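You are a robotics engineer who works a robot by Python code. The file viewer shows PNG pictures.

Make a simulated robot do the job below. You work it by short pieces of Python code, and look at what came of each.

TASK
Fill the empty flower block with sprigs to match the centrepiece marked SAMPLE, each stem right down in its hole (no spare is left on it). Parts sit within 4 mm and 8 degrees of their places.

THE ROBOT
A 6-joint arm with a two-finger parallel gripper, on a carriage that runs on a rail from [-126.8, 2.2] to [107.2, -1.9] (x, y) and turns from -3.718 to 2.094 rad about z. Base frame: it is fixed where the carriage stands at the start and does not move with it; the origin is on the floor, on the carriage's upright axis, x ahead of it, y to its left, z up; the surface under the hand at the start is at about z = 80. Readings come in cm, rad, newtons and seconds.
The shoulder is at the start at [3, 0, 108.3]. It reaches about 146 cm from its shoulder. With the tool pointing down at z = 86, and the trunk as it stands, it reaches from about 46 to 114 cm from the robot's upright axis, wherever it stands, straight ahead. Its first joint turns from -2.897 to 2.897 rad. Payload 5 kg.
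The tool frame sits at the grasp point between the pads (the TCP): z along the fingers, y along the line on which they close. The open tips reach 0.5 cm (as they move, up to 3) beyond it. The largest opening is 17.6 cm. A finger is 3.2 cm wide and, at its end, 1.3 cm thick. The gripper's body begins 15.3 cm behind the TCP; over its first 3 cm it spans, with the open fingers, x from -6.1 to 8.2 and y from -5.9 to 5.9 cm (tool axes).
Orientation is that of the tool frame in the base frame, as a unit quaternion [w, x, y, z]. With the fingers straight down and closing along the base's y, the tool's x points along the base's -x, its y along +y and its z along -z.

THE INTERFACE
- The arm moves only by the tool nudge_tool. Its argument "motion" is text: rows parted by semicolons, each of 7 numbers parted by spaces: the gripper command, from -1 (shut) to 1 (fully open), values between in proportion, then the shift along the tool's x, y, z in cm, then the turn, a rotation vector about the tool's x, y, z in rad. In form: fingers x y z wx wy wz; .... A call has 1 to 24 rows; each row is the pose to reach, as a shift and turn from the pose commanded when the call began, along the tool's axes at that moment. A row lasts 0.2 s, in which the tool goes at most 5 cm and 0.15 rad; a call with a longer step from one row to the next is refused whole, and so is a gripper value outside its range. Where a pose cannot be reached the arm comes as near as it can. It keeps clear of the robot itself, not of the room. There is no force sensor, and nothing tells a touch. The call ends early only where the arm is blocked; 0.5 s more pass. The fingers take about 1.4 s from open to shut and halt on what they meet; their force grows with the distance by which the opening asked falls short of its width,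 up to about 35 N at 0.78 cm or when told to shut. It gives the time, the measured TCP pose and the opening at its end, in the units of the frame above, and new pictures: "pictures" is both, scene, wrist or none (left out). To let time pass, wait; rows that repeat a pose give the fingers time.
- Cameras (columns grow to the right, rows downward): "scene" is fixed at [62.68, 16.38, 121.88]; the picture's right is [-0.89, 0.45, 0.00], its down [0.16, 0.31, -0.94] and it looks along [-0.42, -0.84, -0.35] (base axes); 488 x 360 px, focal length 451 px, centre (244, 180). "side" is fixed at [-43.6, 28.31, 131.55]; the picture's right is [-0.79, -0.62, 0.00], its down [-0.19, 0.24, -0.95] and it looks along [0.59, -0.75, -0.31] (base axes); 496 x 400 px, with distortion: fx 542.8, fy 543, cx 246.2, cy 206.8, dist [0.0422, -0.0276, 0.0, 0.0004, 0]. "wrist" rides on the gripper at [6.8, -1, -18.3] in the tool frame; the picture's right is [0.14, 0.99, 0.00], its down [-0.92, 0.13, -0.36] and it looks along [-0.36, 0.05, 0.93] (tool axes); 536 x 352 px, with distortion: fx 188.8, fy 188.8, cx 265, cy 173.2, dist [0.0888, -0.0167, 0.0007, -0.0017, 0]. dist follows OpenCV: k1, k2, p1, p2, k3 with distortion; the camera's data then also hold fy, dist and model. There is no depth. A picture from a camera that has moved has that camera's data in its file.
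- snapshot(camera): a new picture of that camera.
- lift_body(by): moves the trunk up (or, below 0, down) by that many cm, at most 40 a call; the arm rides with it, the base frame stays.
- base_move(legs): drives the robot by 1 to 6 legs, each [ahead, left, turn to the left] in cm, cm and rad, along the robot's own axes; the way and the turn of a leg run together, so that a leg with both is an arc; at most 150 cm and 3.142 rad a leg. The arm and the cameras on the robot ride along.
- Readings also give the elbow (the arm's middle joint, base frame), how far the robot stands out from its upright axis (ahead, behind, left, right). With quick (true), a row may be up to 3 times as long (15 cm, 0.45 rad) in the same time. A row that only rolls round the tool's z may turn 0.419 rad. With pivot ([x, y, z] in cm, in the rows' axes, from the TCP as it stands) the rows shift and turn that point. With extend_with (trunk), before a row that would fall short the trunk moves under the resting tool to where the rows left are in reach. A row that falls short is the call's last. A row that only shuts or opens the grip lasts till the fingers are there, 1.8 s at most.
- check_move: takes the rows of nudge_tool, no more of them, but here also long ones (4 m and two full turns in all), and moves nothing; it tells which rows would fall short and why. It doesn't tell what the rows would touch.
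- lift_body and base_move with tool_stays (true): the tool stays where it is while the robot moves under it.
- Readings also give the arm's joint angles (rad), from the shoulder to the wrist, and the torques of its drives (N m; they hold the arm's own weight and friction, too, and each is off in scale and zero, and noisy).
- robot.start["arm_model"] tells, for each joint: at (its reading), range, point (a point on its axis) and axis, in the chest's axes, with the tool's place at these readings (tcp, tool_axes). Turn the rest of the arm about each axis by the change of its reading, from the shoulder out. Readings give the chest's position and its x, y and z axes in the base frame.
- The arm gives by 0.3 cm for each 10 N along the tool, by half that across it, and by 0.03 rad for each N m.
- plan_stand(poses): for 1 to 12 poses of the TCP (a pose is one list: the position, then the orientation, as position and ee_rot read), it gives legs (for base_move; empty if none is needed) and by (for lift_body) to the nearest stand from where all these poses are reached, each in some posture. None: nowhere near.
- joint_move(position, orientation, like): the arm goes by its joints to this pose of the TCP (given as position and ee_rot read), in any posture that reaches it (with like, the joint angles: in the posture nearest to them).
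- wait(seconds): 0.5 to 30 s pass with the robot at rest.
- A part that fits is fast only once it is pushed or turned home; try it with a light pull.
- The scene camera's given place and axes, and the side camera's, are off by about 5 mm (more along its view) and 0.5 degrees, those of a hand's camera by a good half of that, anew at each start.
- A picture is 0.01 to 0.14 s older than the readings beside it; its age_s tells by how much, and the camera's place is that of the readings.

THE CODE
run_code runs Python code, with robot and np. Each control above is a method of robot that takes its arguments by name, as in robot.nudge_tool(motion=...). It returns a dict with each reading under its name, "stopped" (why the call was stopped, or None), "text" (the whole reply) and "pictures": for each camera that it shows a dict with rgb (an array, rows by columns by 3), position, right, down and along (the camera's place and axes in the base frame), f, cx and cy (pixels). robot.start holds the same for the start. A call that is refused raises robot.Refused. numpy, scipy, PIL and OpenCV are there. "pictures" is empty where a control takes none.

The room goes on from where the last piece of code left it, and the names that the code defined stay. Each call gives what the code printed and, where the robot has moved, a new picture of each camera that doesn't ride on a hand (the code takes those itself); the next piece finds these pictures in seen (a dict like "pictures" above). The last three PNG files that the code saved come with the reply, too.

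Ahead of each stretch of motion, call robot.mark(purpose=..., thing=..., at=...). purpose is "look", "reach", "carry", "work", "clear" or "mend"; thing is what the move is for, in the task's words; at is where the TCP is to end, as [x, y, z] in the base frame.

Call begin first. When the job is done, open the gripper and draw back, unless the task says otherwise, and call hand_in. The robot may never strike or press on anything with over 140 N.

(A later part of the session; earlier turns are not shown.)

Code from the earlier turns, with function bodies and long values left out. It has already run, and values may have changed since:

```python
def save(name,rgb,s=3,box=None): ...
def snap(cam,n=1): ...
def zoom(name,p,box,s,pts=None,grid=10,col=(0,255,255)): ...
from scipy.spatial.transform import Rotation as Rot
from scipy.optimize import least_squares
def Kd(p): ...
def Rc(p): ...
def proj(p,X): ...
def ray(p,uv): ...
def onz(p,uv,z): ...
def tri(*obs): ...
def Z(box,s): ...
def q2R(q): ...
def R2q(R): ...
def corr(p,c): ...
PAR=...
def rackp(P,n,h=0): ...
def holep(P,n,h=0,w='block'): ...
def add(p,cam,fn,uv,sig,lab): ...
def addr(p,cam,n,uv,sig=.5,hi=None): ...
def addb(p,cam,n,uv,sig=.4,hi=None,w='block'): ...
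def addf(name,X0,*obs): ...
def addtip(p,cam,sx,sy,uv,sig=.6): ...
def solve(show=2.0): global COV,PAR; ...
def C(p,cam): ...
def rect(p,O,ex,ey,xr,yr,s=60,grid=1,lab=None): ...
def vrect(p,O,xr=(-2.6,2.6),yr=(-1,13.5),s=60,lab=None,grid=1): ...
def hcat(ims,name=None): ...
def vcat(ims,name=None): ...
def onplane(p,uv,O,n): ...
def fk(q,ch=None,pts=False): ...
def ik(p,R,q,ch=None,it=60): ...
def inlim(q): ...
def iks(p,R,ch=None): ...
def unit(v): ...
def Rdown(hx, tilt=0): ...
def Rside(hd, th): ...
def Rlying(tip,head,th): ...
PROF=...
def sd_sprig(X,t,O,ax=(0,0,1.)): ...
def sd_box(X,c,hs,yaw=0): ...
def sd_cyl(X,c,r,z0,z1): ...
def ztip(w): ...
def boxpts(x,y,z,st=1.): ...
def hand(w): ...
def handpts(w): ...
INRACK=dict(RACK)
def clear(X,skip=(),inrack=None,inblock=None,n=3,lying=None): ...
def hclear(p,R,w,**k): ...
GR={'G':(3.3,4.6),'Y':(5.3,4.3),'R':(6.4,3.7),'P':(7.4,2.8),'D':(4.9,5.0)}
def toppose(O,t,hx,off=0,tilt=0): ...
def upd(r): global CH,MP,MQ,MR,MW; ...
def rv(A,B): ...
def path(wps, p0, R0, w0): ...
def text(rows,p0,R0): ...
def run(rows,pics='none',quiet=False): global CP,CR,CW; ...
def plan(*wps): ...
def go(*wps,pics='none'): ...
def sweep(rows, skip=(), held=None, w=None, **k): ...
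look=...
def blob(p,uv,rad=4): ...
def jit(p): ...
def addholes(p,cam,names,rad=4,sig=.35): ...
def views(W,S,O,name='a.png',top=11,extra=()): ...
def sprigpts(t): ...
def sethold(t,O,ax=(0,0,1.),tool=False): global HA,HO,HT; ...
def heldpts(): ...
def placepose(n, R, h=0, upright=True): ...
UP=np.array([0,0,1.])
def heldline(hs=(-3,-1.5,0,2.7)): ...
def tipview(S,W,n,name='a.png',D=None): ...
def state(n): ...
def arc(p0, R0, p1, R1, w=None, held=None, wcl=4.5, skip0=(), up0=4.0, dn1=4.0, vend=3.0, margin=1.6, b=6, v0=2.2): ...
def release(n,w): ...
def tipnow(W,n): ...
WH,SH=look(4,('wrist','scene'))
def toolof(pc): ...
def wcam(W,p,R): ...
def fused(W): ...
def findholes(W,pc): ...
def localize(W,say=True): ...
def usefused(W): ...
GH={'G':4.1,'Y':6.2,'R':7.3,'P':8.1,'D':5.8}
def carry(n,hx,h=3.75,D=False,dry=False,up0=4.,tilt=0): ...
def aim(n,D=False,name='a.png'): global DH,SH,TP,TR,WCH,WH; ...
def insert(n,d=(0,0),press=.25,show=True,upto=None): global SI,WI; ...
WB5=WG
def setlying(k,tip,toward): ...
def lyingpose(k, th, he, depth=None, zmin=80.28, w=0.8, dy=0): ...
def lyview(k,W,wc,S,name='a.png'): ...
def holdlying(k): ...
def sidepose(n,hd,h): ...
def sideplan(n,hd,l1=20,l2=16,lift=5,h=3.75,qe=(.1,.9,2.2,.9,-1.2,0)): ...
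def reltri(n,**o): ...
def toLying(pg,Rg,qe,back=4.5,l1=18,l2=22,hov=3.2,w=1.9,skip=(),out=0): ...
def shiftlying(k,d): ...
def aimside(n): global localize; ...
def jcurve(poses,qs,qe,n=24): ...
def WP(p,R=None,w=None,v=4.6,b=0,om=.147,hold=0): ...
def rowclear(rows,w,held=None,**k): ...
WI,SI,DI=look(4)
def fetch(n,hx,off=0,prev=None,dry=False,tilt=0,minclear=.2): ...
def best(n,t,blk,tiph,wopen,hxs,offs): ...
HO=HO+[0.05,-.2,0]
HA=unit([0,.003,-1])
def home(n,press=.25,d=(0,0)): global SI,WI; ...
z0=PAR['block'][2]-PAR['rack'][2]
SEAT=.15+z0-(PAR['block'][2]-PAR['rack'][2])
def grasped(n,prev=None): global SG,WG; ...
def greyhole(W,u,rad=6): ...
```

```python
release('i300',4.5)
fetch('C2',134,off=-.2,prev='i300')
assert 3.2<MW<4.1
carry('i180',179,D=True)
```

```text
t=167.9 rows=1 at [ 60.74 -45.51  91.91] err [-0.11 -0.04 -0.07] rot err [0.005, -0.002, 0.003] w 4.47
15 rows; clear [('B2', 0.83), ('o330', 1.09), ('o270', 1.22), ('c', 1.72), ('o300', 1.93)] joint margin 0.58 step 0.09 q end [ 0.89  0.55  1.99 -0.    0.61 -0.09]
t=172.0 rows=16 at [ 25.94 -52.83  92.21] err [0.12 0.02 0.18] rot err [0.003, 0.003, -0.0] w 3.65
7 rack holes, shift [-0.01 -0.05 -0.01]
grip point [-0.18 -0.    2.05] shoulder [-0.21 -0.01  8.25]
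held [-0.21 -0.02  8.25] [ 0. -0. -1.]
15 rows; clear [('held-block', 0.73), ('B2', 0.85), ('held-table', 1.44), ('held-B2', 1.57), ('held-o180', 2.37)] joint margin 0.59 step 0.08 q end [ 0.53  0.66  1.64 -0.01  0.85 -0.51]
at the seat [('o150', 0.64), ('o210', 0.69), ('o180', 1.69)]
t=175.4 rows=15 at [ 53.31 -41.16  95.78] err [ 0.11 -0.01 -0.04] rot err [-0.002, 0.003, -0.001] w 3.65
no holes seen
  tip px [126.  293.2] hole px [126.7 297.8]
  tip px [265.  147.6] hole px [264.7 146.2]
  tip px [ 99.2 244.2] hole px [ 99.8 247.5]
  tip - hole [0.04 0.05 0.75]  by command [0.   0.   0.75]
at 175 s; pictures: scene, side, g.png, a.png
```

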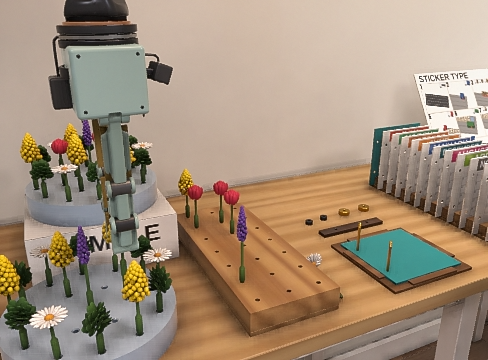

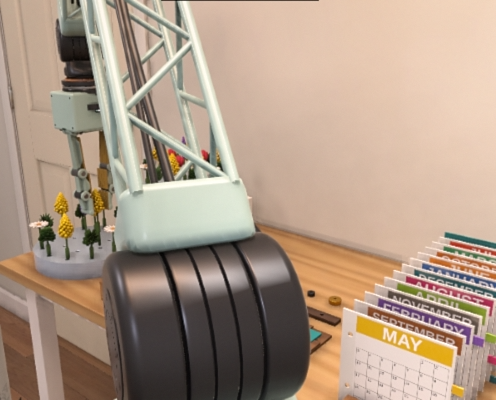

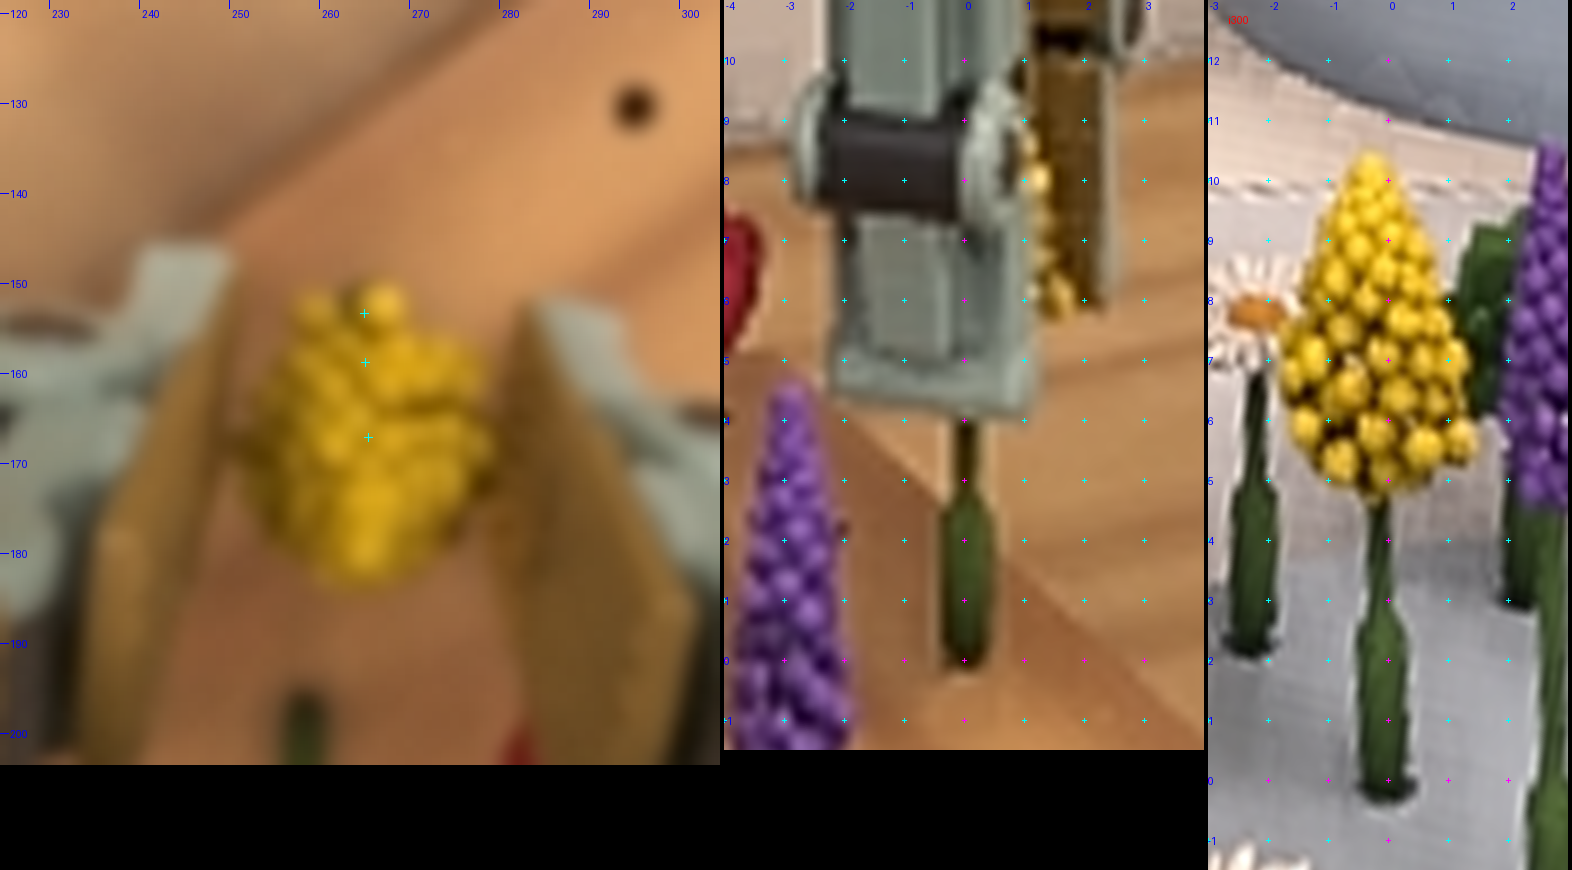

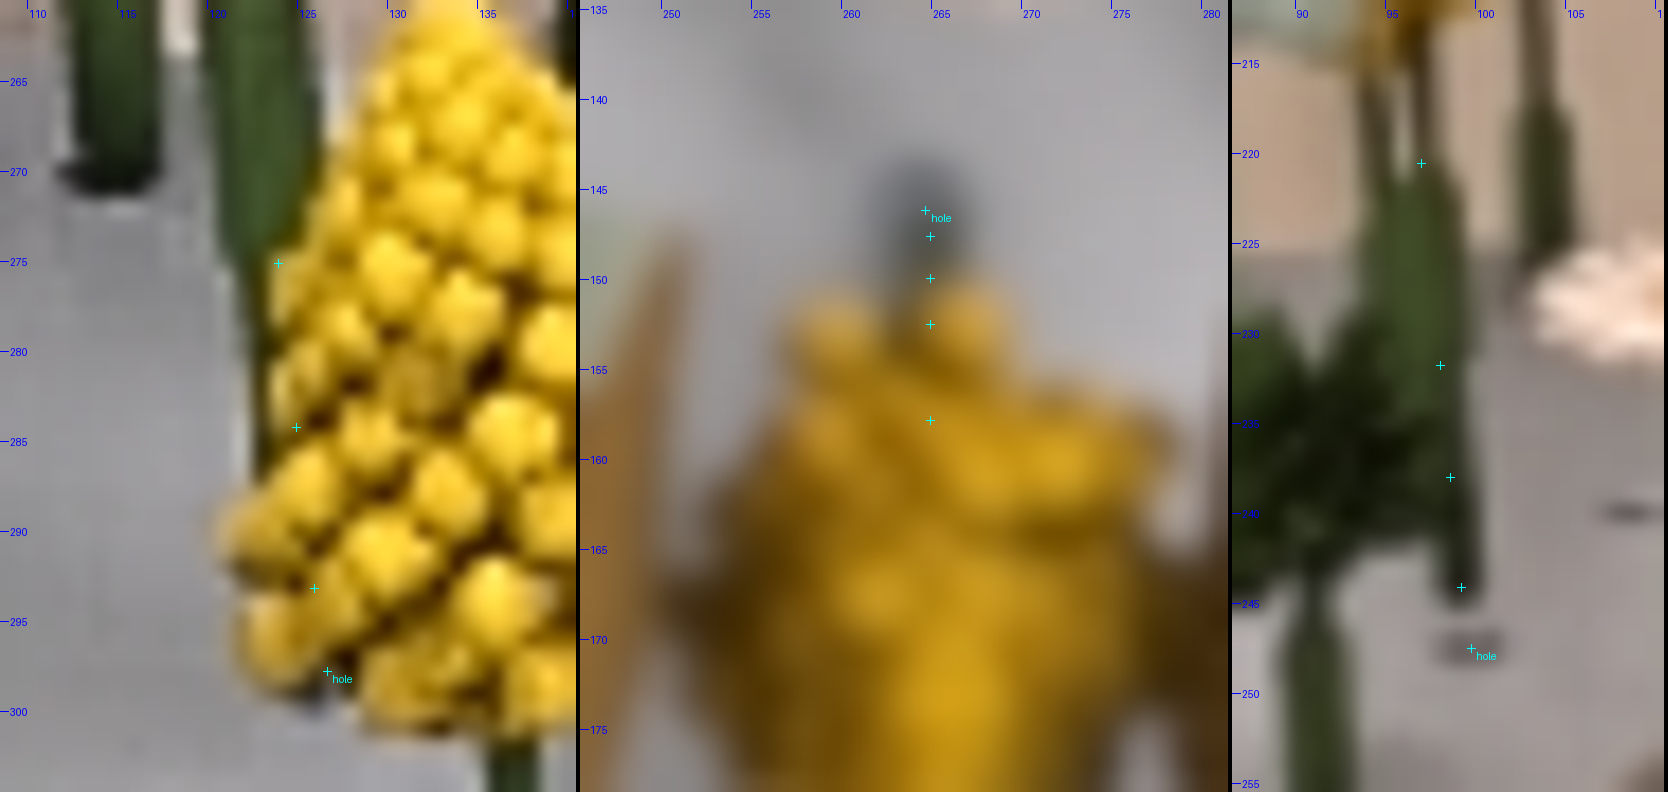

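```python
insert('i180',(-.09,0))
```

```text
t=177.0 rows=6 at [ 53.03 -41.18  92.04] err [-0.08 -0.03  0.22] rot err [-0.006, -0.003, -0.003] w 3.65
no holes seen
  shoulder - seat [-0.14 -0.05 -0.01] torques [1.11, -67.88, -4.68, -21.63, -0.79, 0.05, -0.27] [0.15, -61.86, -4.75, -17.14, -0.73, 0.51, -0.25]
at 177 s; pictures: scene, side, a.png
```

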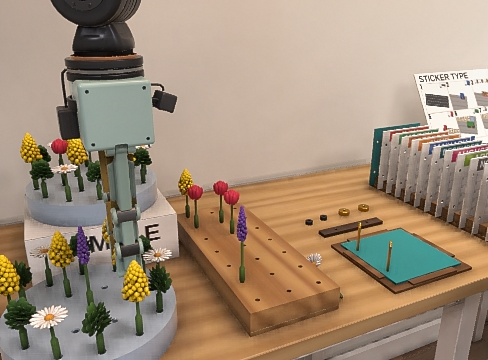

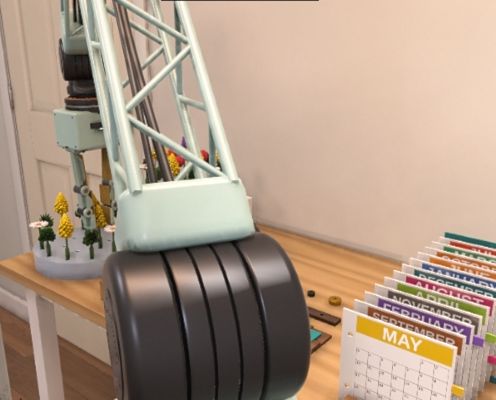

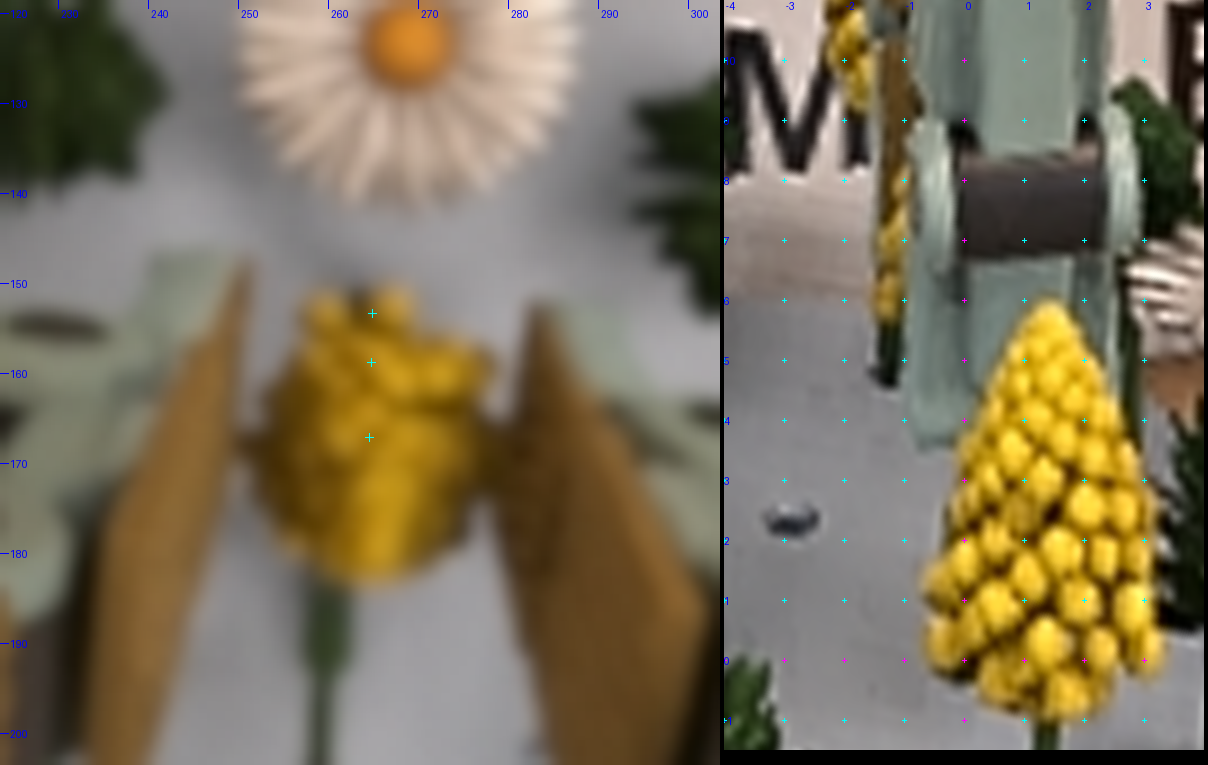

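```python
release('i180',4.5)
fetch('A0',224,off=-.1,prev='i180',minclear=.4)
assert 3.0<MW<4.1
carry('i60',239,D=True)
```

```text
t=177.8 rows=1 at [ 52.91 -41.19  91.74] err [-0.2  -0.04 -0.08] rot err [-0.006, -0.003, -0.003] w 4.49
14 rows; clear [('A1', 0.73), ('sample', 0.78), ('o150', 0.8), ('ped', 0.83), ('o210', 0.85)] joint margin 0.91 step 0.18 q end [ 0.88  0.71  1.62 -0.    0.81 -1.65]
t=181.7 rows=15 at [ 36.28 -63.43  92.12] err [0.16 0.22 0.09] rot err [-0.002, -0.001, -0.001] w 3.63
9 rack holes, shift [-0.05 -0.07  0.01]
grip point [ 0.08 -0.17  2.07] shoulder [ 0.07 -0.17  8.27]
held [ 0.07 -0.14  8.27] [ 0.    0.02 -1.  ]
18 rows; clear [('held-block', 0.73), ('A1', 0.75), ('held-table', 1.42), ('sample', 1.46), ('ped', 1.61)] joint margin 0.87 step 0.07 q end [ 0.45  0.73  1.49  0.    0.94 -1.48]
at the seat [('o90', 0.73), ('o30', 0.76), ('o60', 1.78)]
t=185.8 rows=18 at [ 60.98 -36.65  95.91] err [0.01 0.26 0.07] rot err [-0.003, -0.003, -0.003] w 3.63
1 holes; shift [-0.11 -0.02  0.01] rot [-0.0002, 0.0004, -0.0002] rms px 0.14
  tip px [ 75.1 324.7] hole px [ 75.3 330.1]
  tip px [264.1 145.7] hole px [263.2 143.4]
  tip px [ 63.  241.8] hole px [ 64.  245.3]
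  tip - hole [-0.06  0.2   0.88]  by command [0.   0.   0.75]
at 186 s; pictures: scene, side, g.png, a.png
```

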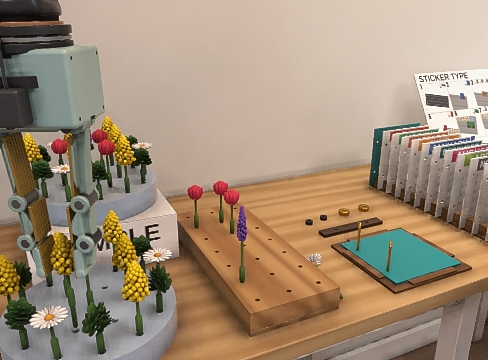

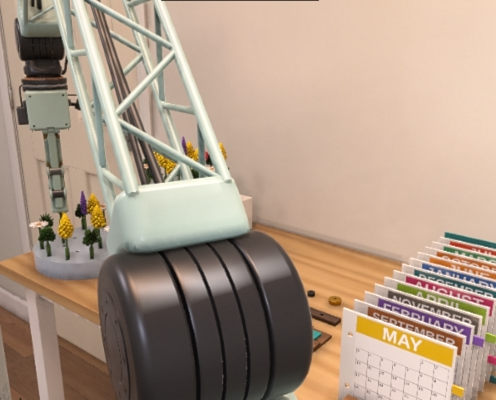

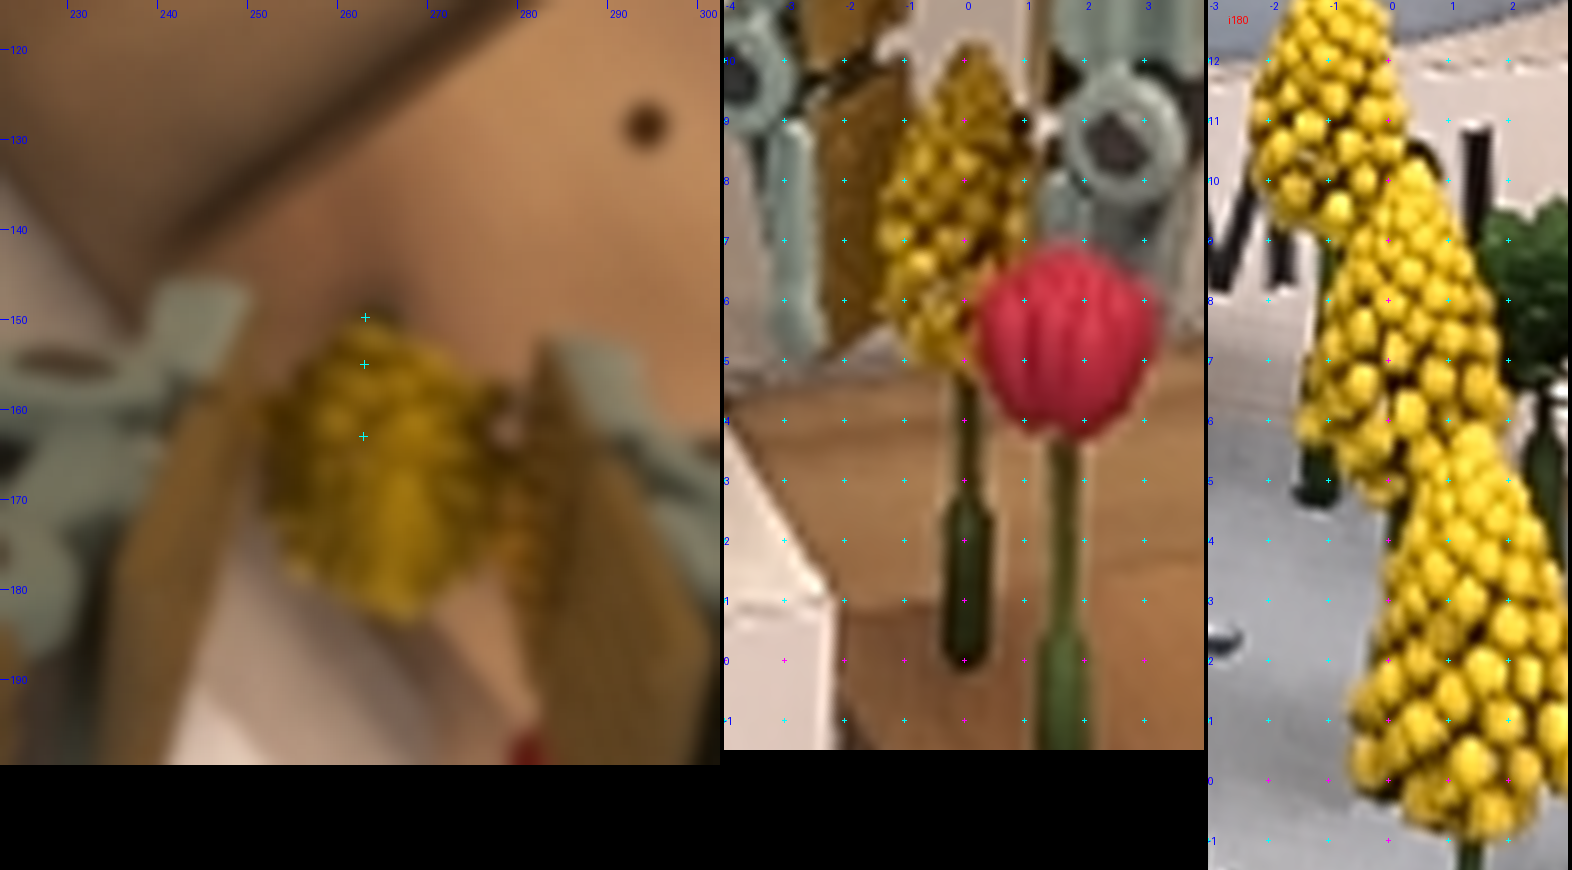

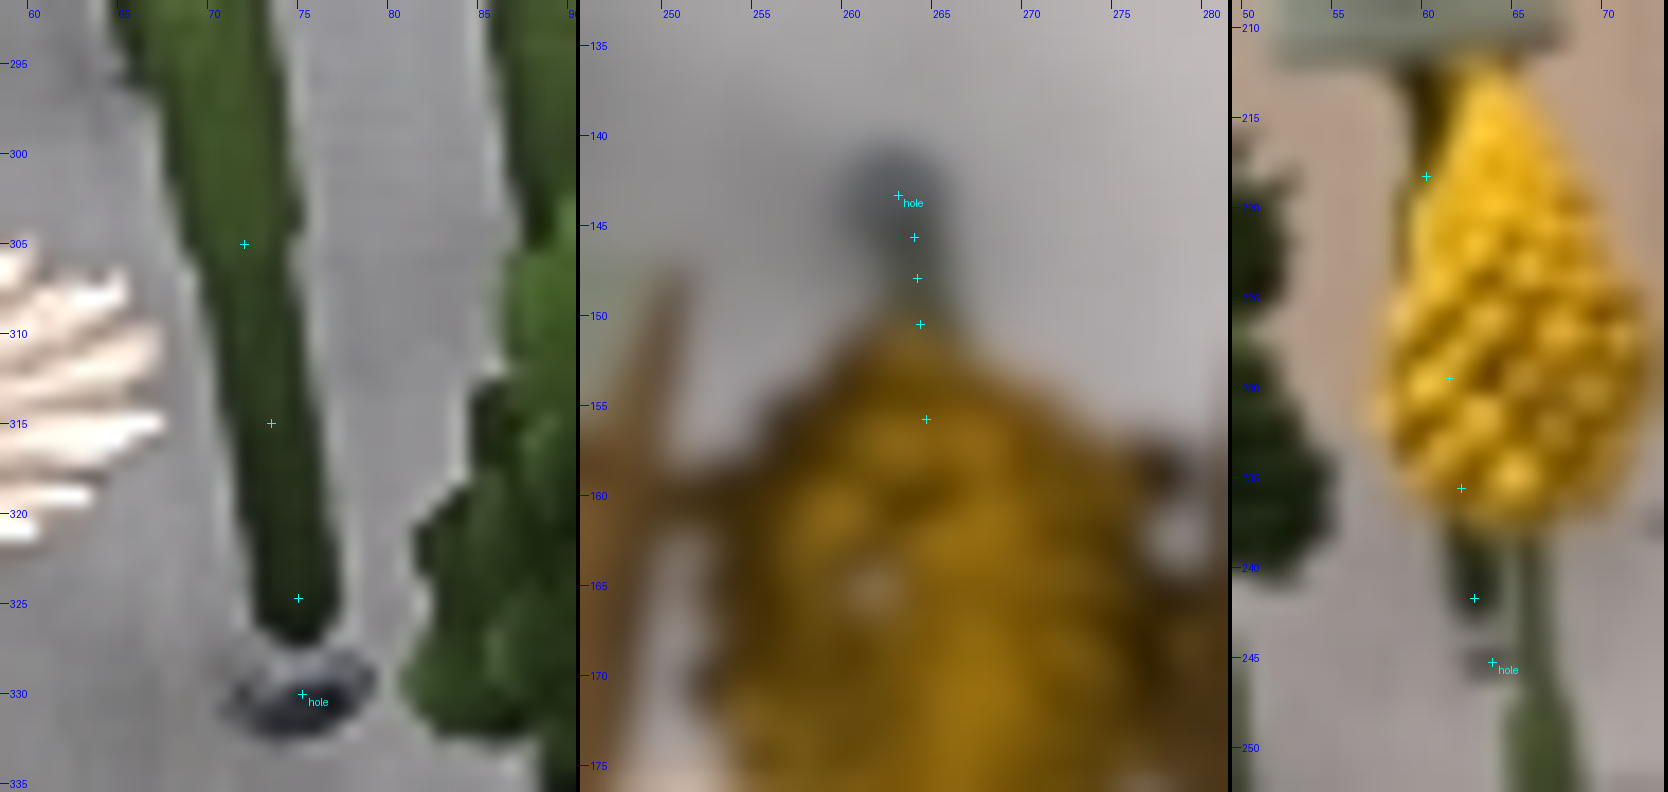

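```python
insert('i60',(.04,-.12))
```

```text
t=187.2 rows=6 at [ 61.01 -37.1   92.12] err [ 0.   -0.07  0.28] rot err [-0.001, -0.006, -0.0] w 3.63
1 holes; shift [-0.15 -0.03  0.01] rot [-0.0001, 0.0003, -0.0003] rms px 0.14
  shoulder - seat [-0.09 -0.16  0.03] torques [0.45, -72.05, -4.76, -23.49, -0.75, 0.2, -0.27] [0.88, -69.7, -4.13, -20.77, -0.88, 0.57, -0.26]
at 187 s; pictures: scene, side, a.png
```

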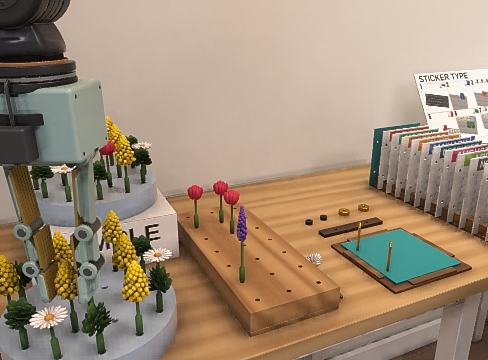

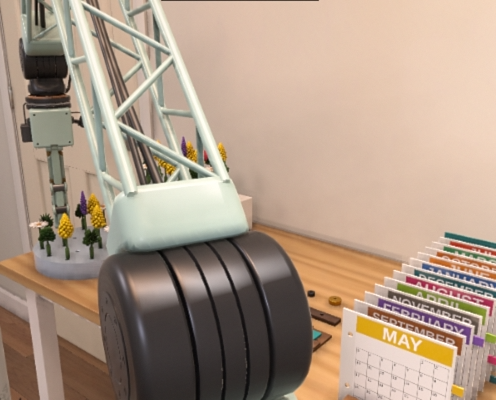

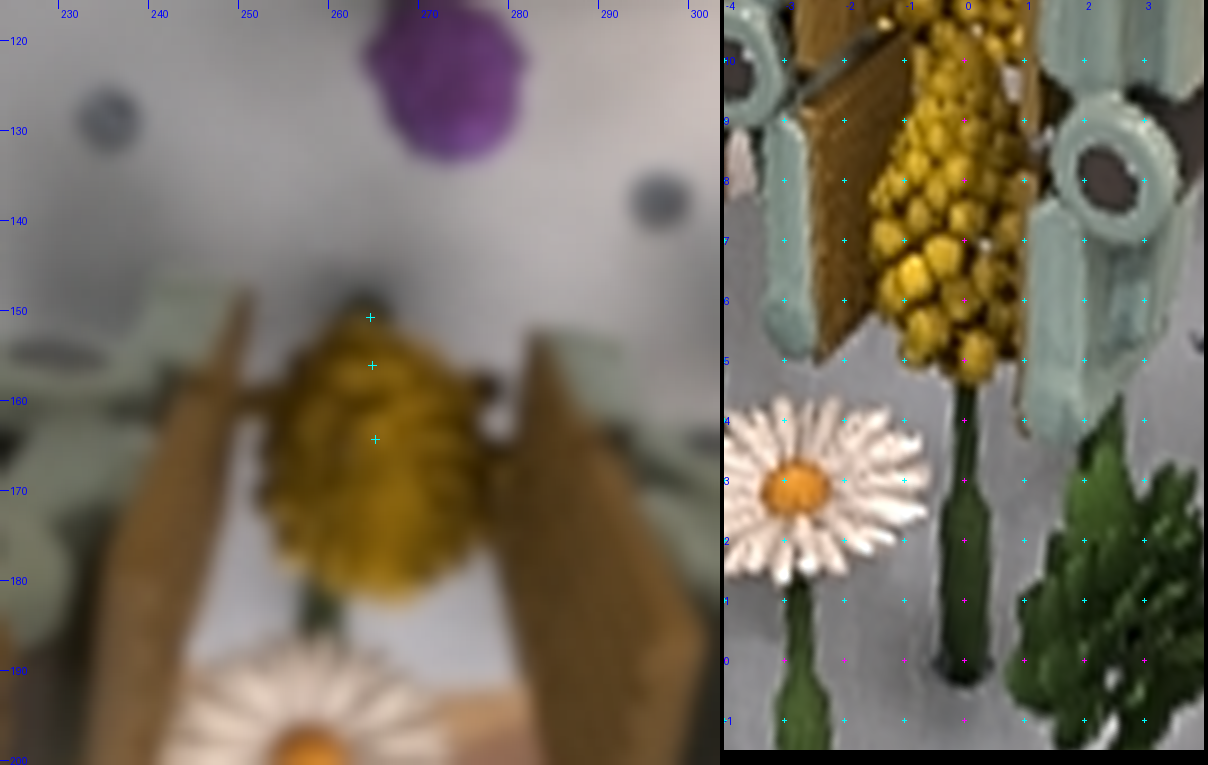

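```python
release('i60',4.5)
GR['R']=(6.45,3.8)
fetch('B1',224,off=-.85,prev='i60',minclear=.4)
```

```text
t=187.9 rows=1 at [ 61.01 -37.12  91.96] err [ 0.   -0.09  0.12] rot err [-0.001, 0.003, -0.0] w 4.5
16 rows; clear [('o30', 0.98), ('o90', 1.06), ('A1', 1.49), ('B2', 1.49), ('o60', 1.84)] joint margin 0.77 step 0.06 q end [ 0.9   0.62  1.8  -0.    0.73 -1.66]
t=192.2 rows=17 at [ 30.39 -58.81  93.3 ] err [-0.07  0.07  0.05] rot err [0.002, 0.001, 0.003] w 3.06
5 rack holes, shift [-0.1  -0.02 -0.03]
grip point [-0.87 -0.26  2.14] shoulder [-0.86 -0.27  9.44]
held [-0.86 -0.23  9.44] [-0.    0.03 -1.  ]
at 192 s; pictures: scene, side, g.png
```

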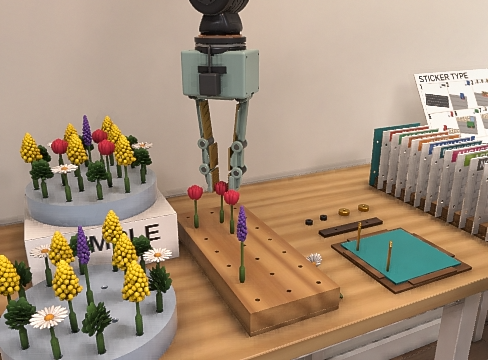

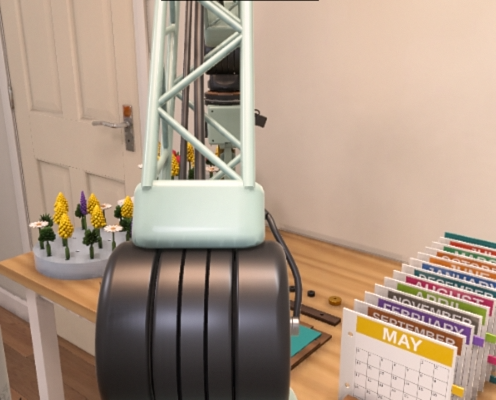

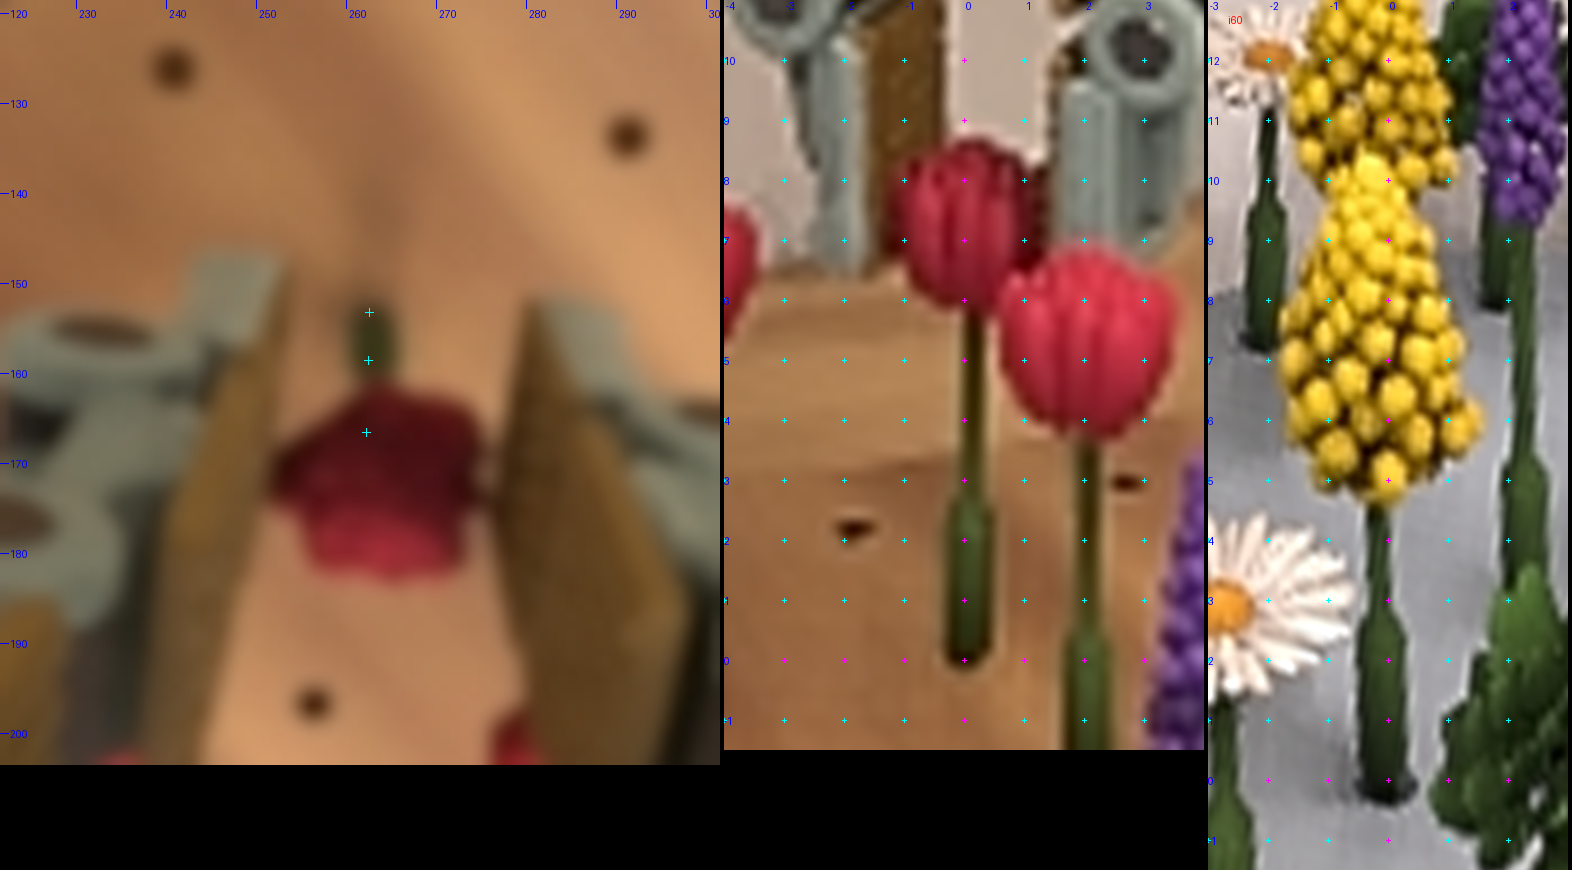

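```python
PROF['R']=[(0,-3.15),(.3,-3.15),(.4,0),(.4,2.7),(.22,3),(.22,5.7),(1.1,6.0),(1.55,7),(1.55,7.8),(1.0,8.6),(0,8.8)]
for hx in(233,239,245): print(hx,[hclear(*placepose('i240',Rdown(hx),SEAT+h),w,n=3) for h,w in((0,3.06),(0,3.6),(1.5,3.6))])
carry('i240',239,D=True)
```

```text
233 [[('i180', 0.39), ('o240', 0.77), ('i300', 0.8)], [('i180', 0.2), ('i300', 0.68), ('o240', 0.87)], [('i180', 0.52), ('i300', 0.95), ('o240', 1.14)]]
239 [[('i180', 0.55), ('i300', 0.6), ('o240', 1.02)], [('i180', 0.4), ('i300', 0.45), ('o210', 0.92)], [('i180', 0.71), ('i300', 0.72), ('o240', 1.43)]]
245 [[('i300', 0.47), ('i180', 0.76), ('o240', 0.84)], [('i300', 0.27), ('i180', 0.65), ('o240', 0.95)], [('i300', 0.55), ('i180', 0.95), ('o240', 1.23)]]
15 rows; clear [('held-block', 0.73), ('held-table', 1.46), ('B2', 1.48), ('A1', 1.48), ('i180', 1.69)] joint margin 0.78 step 0.08 q end [ 0.57  0.72  1.48  0.    0.97 -1.6 ]
at the seat [('i180', 0.3), ('i300', 0.34), ('o210', 0.76)]
t=195.7 rows=15 at [ 55.36 -46.17  96.94] err [ 0.    0.15 -0.07] rot err [-0.003, -0.001, 0.001] w 3.06
no holes seen
  tip px [104.1 282.9] hole px [104.  286.7]
  tip px [262.6 149.4] hole px [261.8 147.3]
  tip px [107.7 236.8] hole px [108.5 239.5]
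  tip - hole [-0.05  0.2   0.69]  by command [0.   0.   0.75]
at 196 s; pictures: scene, side, a.png
```

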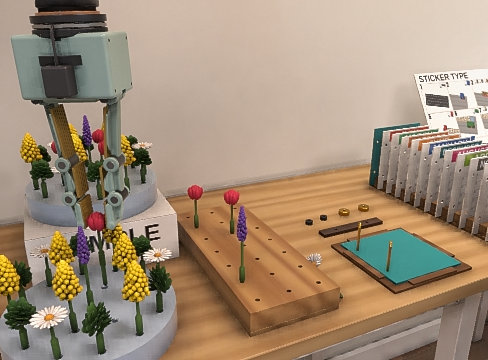

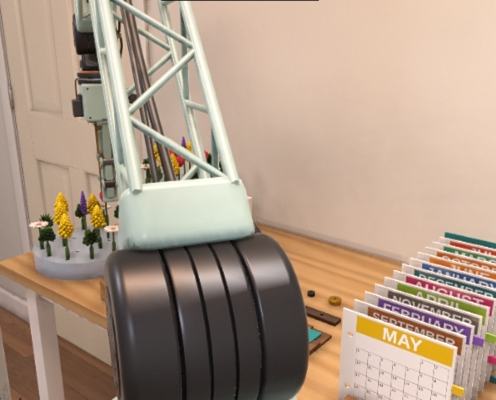

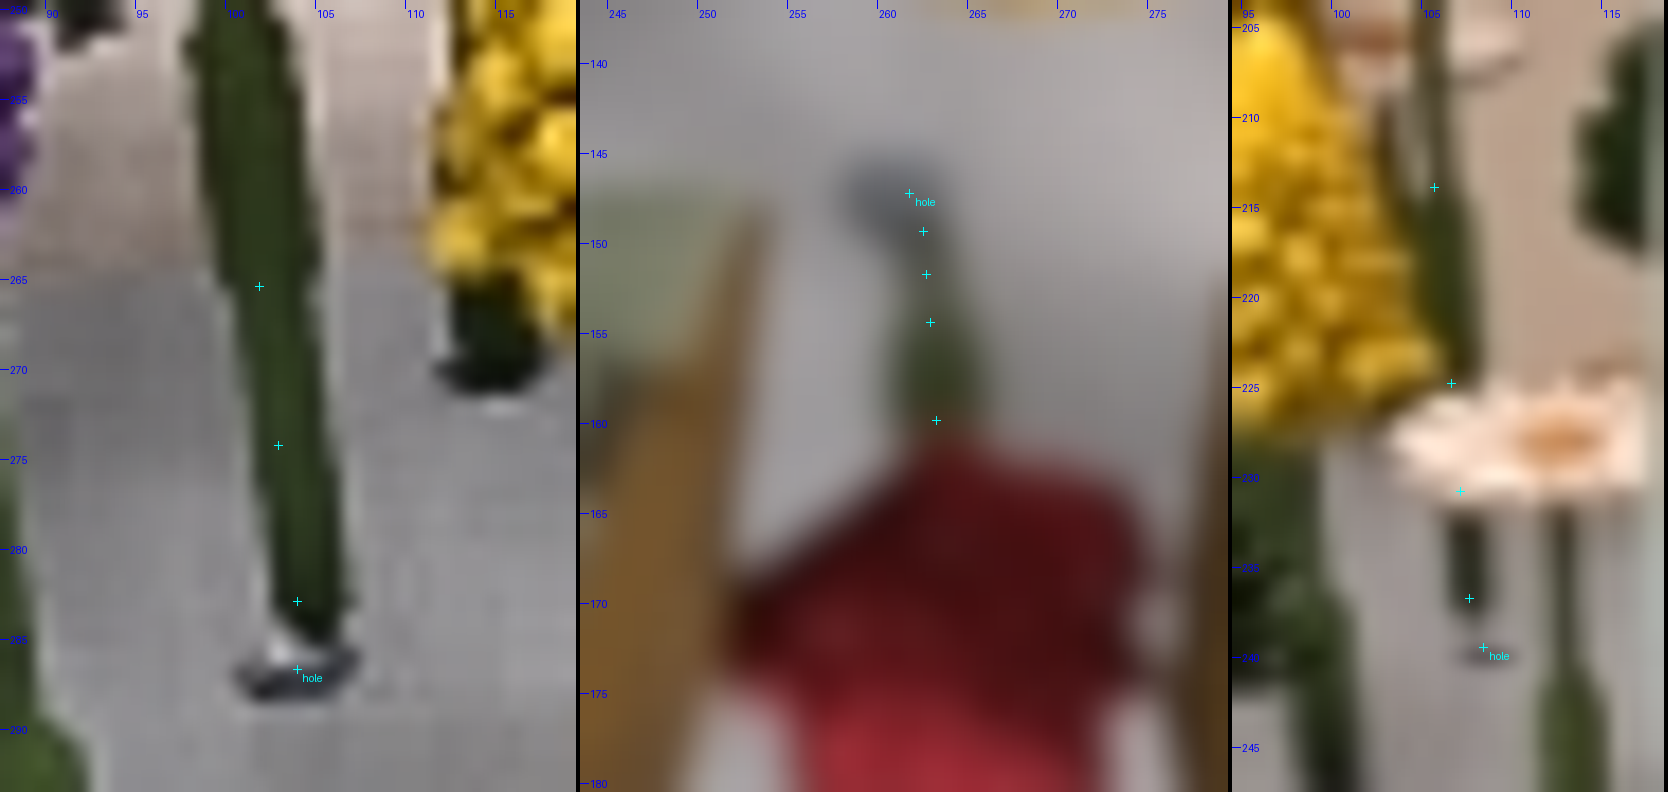

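```python
insert('i240',(.14,-.2))
```

```text
t=197.2 rows=6 at [ 55.49 -46.61  93.16] err [-0.01 -0.09  0.15] rot err [0.002, -0.003, 0.001] w 3.06
no holes seen
  shoulder - seat [ 0.09 -0.21  0.  ] torques [0.24, -71.13, -4.62, -22.5, -0.69, 0.04, -0.23] [0.1, -66.61, -4.25, -18.13, -0.81, 0.24, -0.38]
at 197 s; pictures: scene, side, a.png
```

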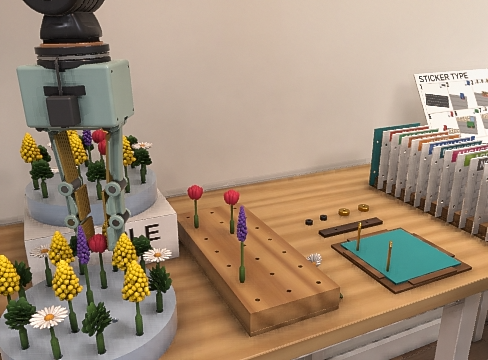

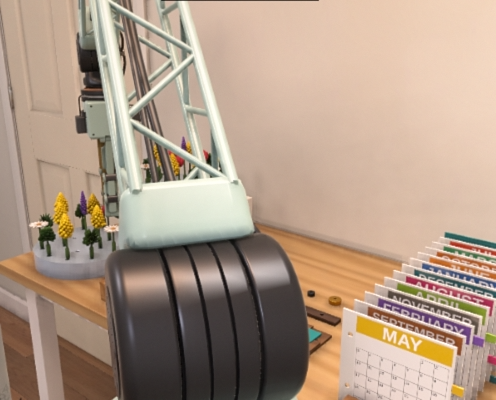

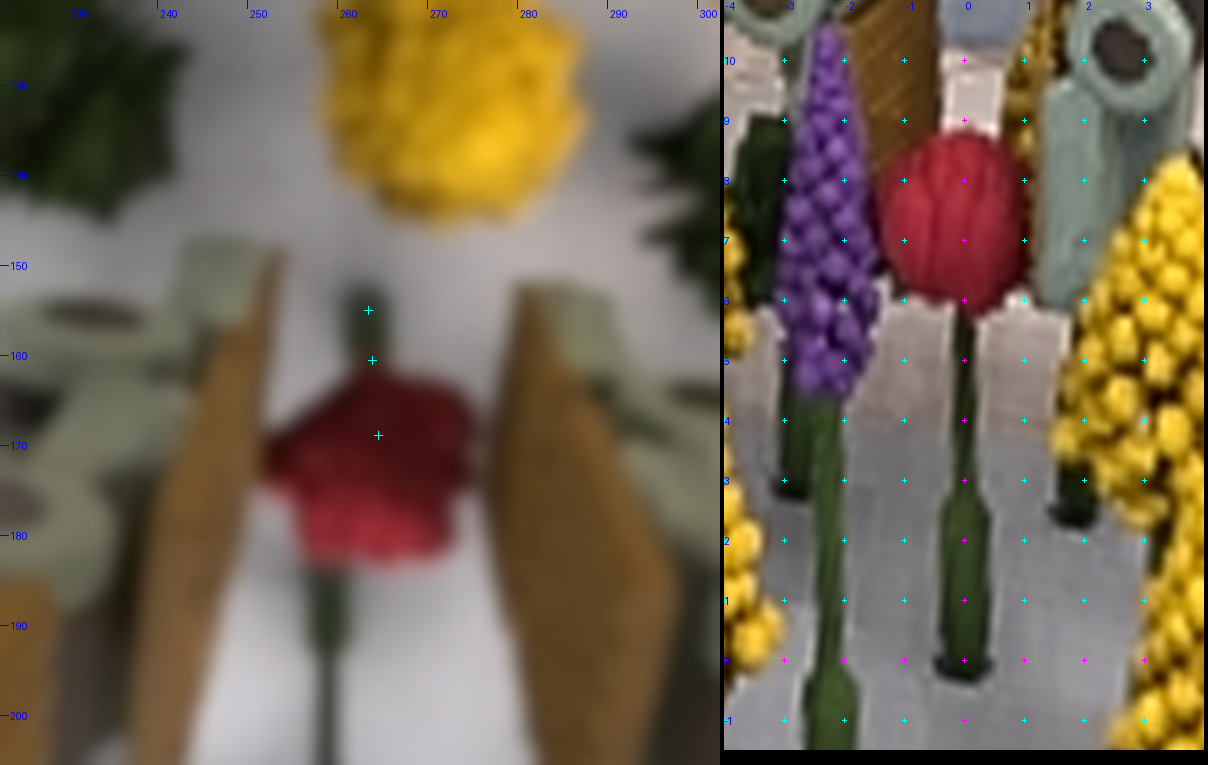

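```python
release('i240',3.8)
GR['R']=(6.45,4.0)
fetch('A1',190,off=.85,prev='i240',minclear=.25)
assert 2.5<MW<3.4
carry('i0',179,D=True)
```

```text
t=198.1 rows=1 at [ 55.46 -46.56  92.93] err [-0.04 -0.04 -0.08] rot err [-0.001, -0.0, 0.001] w 3.79
13 rows; clear [('i300', 0.49), ('i180', 0.67), ('o270', 0.98), ('o240', 1.41), ('So120', 1.9)] joint margin 0.86 step 0.10 q end [ 0.83  0.66  1.7  -0.    0.78 -1.  ]
t=201.8 rows=14 at [ 37.03 -58.48  93.24] err [-0.09 -0.25 -0.02] rot err [0.002, 0.002, -0.0] w 3.12
12 rack holes, shift [-0.08  0.   -0.04]
grip point [0.68 0.14 2.1 ] shoulder [0.66 0.13 9.4 ]
held [0.66 0.1  9.4 ] [ 0.   -0.02 -1.  ]
16 rows; clear [('held-block', 0.73), ('held-table', 1.53), ('i60', 1.53), ('i300', 1.59), ('held-i300', 2.11)] joint margin 0.86 step 0.08 q end [ 0.47  0.77  1.36 -0.02  1.   -0.44]
at the seat [('i60', 0.13), ('i300', 0.17), ('o30', 0.83)]
t=205.5 rows=16 at [ 64.26 -41.5   97.03] err [ 0.21 -0.21  0.06] rot err [0.001, -0.001, -0.001] w 3.07
no holes seen
  tip px [ 49. 311.] hole px [ 52.5 316.4]
  tip px [266.7 140.9] hole px [267.4 138. ]
  tip px [ 73.  233.4] hole px [ 73.9 237.4]
  tip - hole [ 0.31 -0.07  0.85]  by command [0.   0.   0.75]
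at 205 s; pictures: scene, side, g.png, a.png
```

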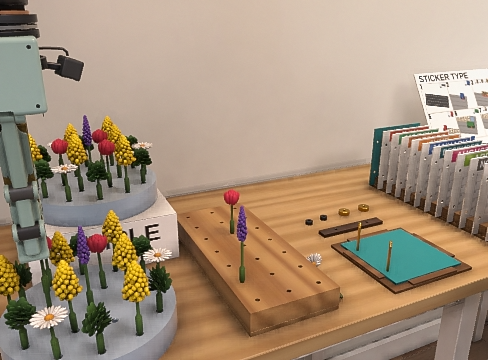

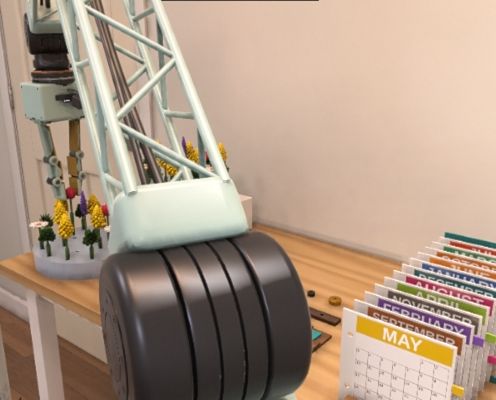

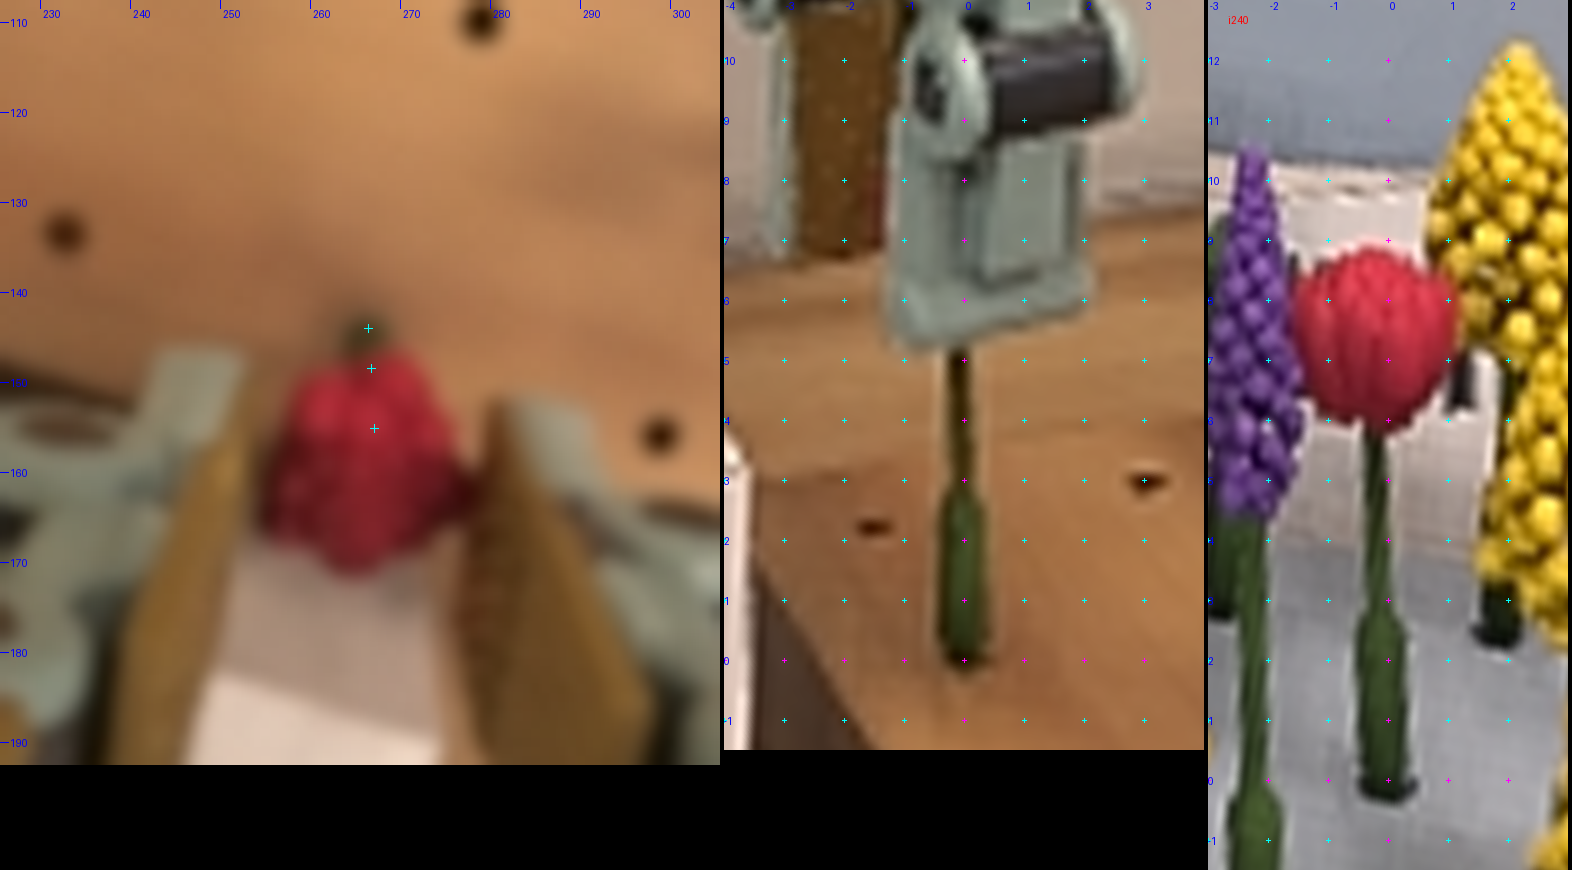

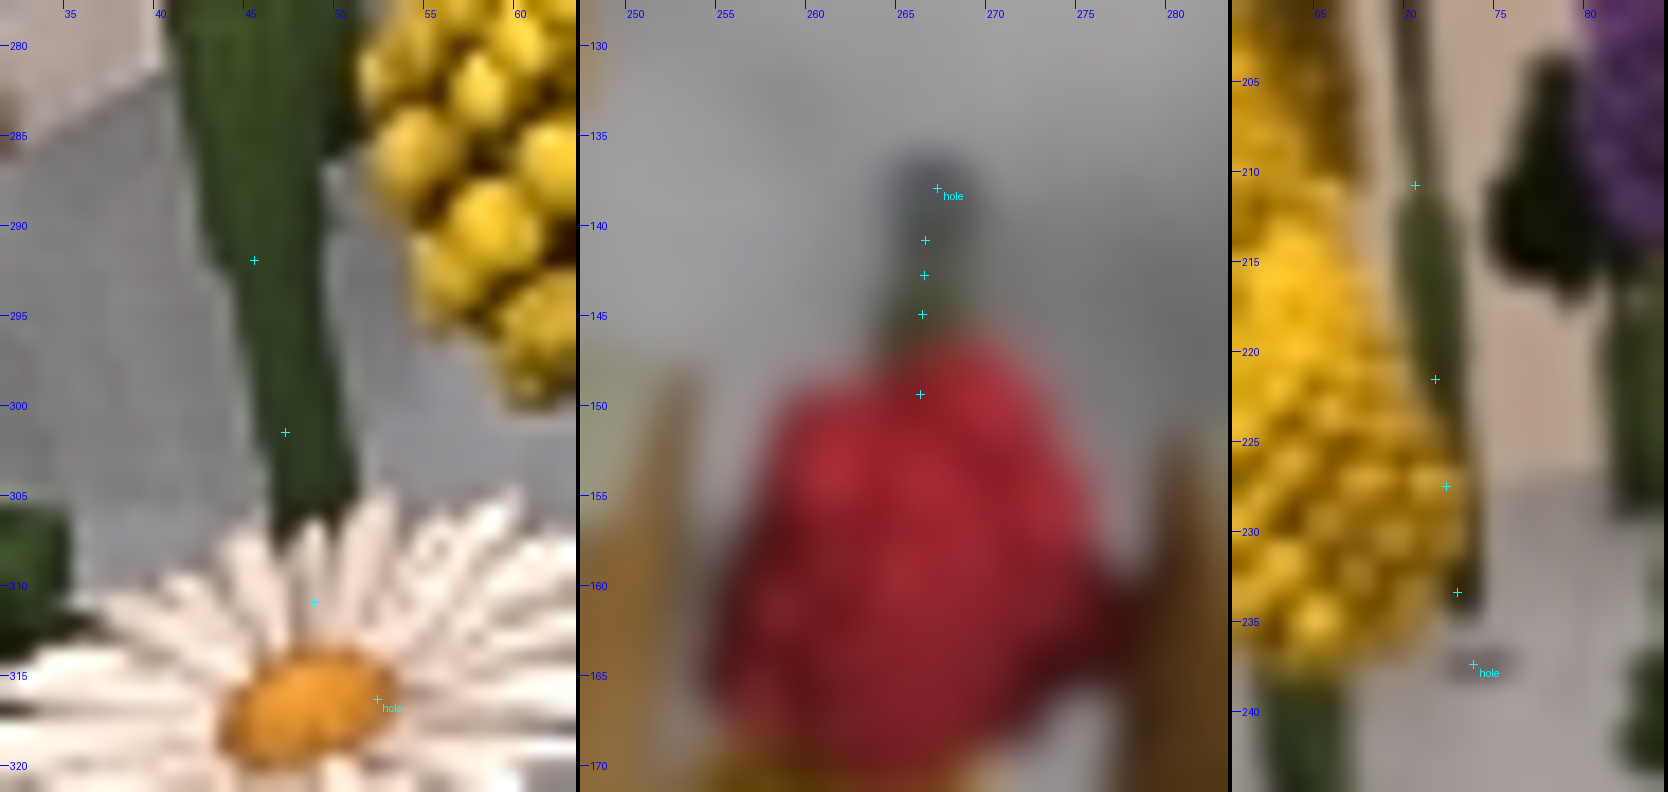

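```python
insert('i0',(-.07,-.01))
```

```text
t=207.0 rows=6 at [ 64.03 -41.33  94.98] err [ 0.05 -0.03  2.01] rot err [-0.009, -0.003, 0.001] w 3.0
no holes seen
  shoulder - seat [ 0.05 -0.16  1.74] torques [0.89, -75.05, -4.58, -24.11, -0.65, -0.04, -0.36] [-0.81, -37.09, -4.98, -4.09, 0.33, 0.26, -0.14]
at 207 s; pictures: scene, side, a.png
```

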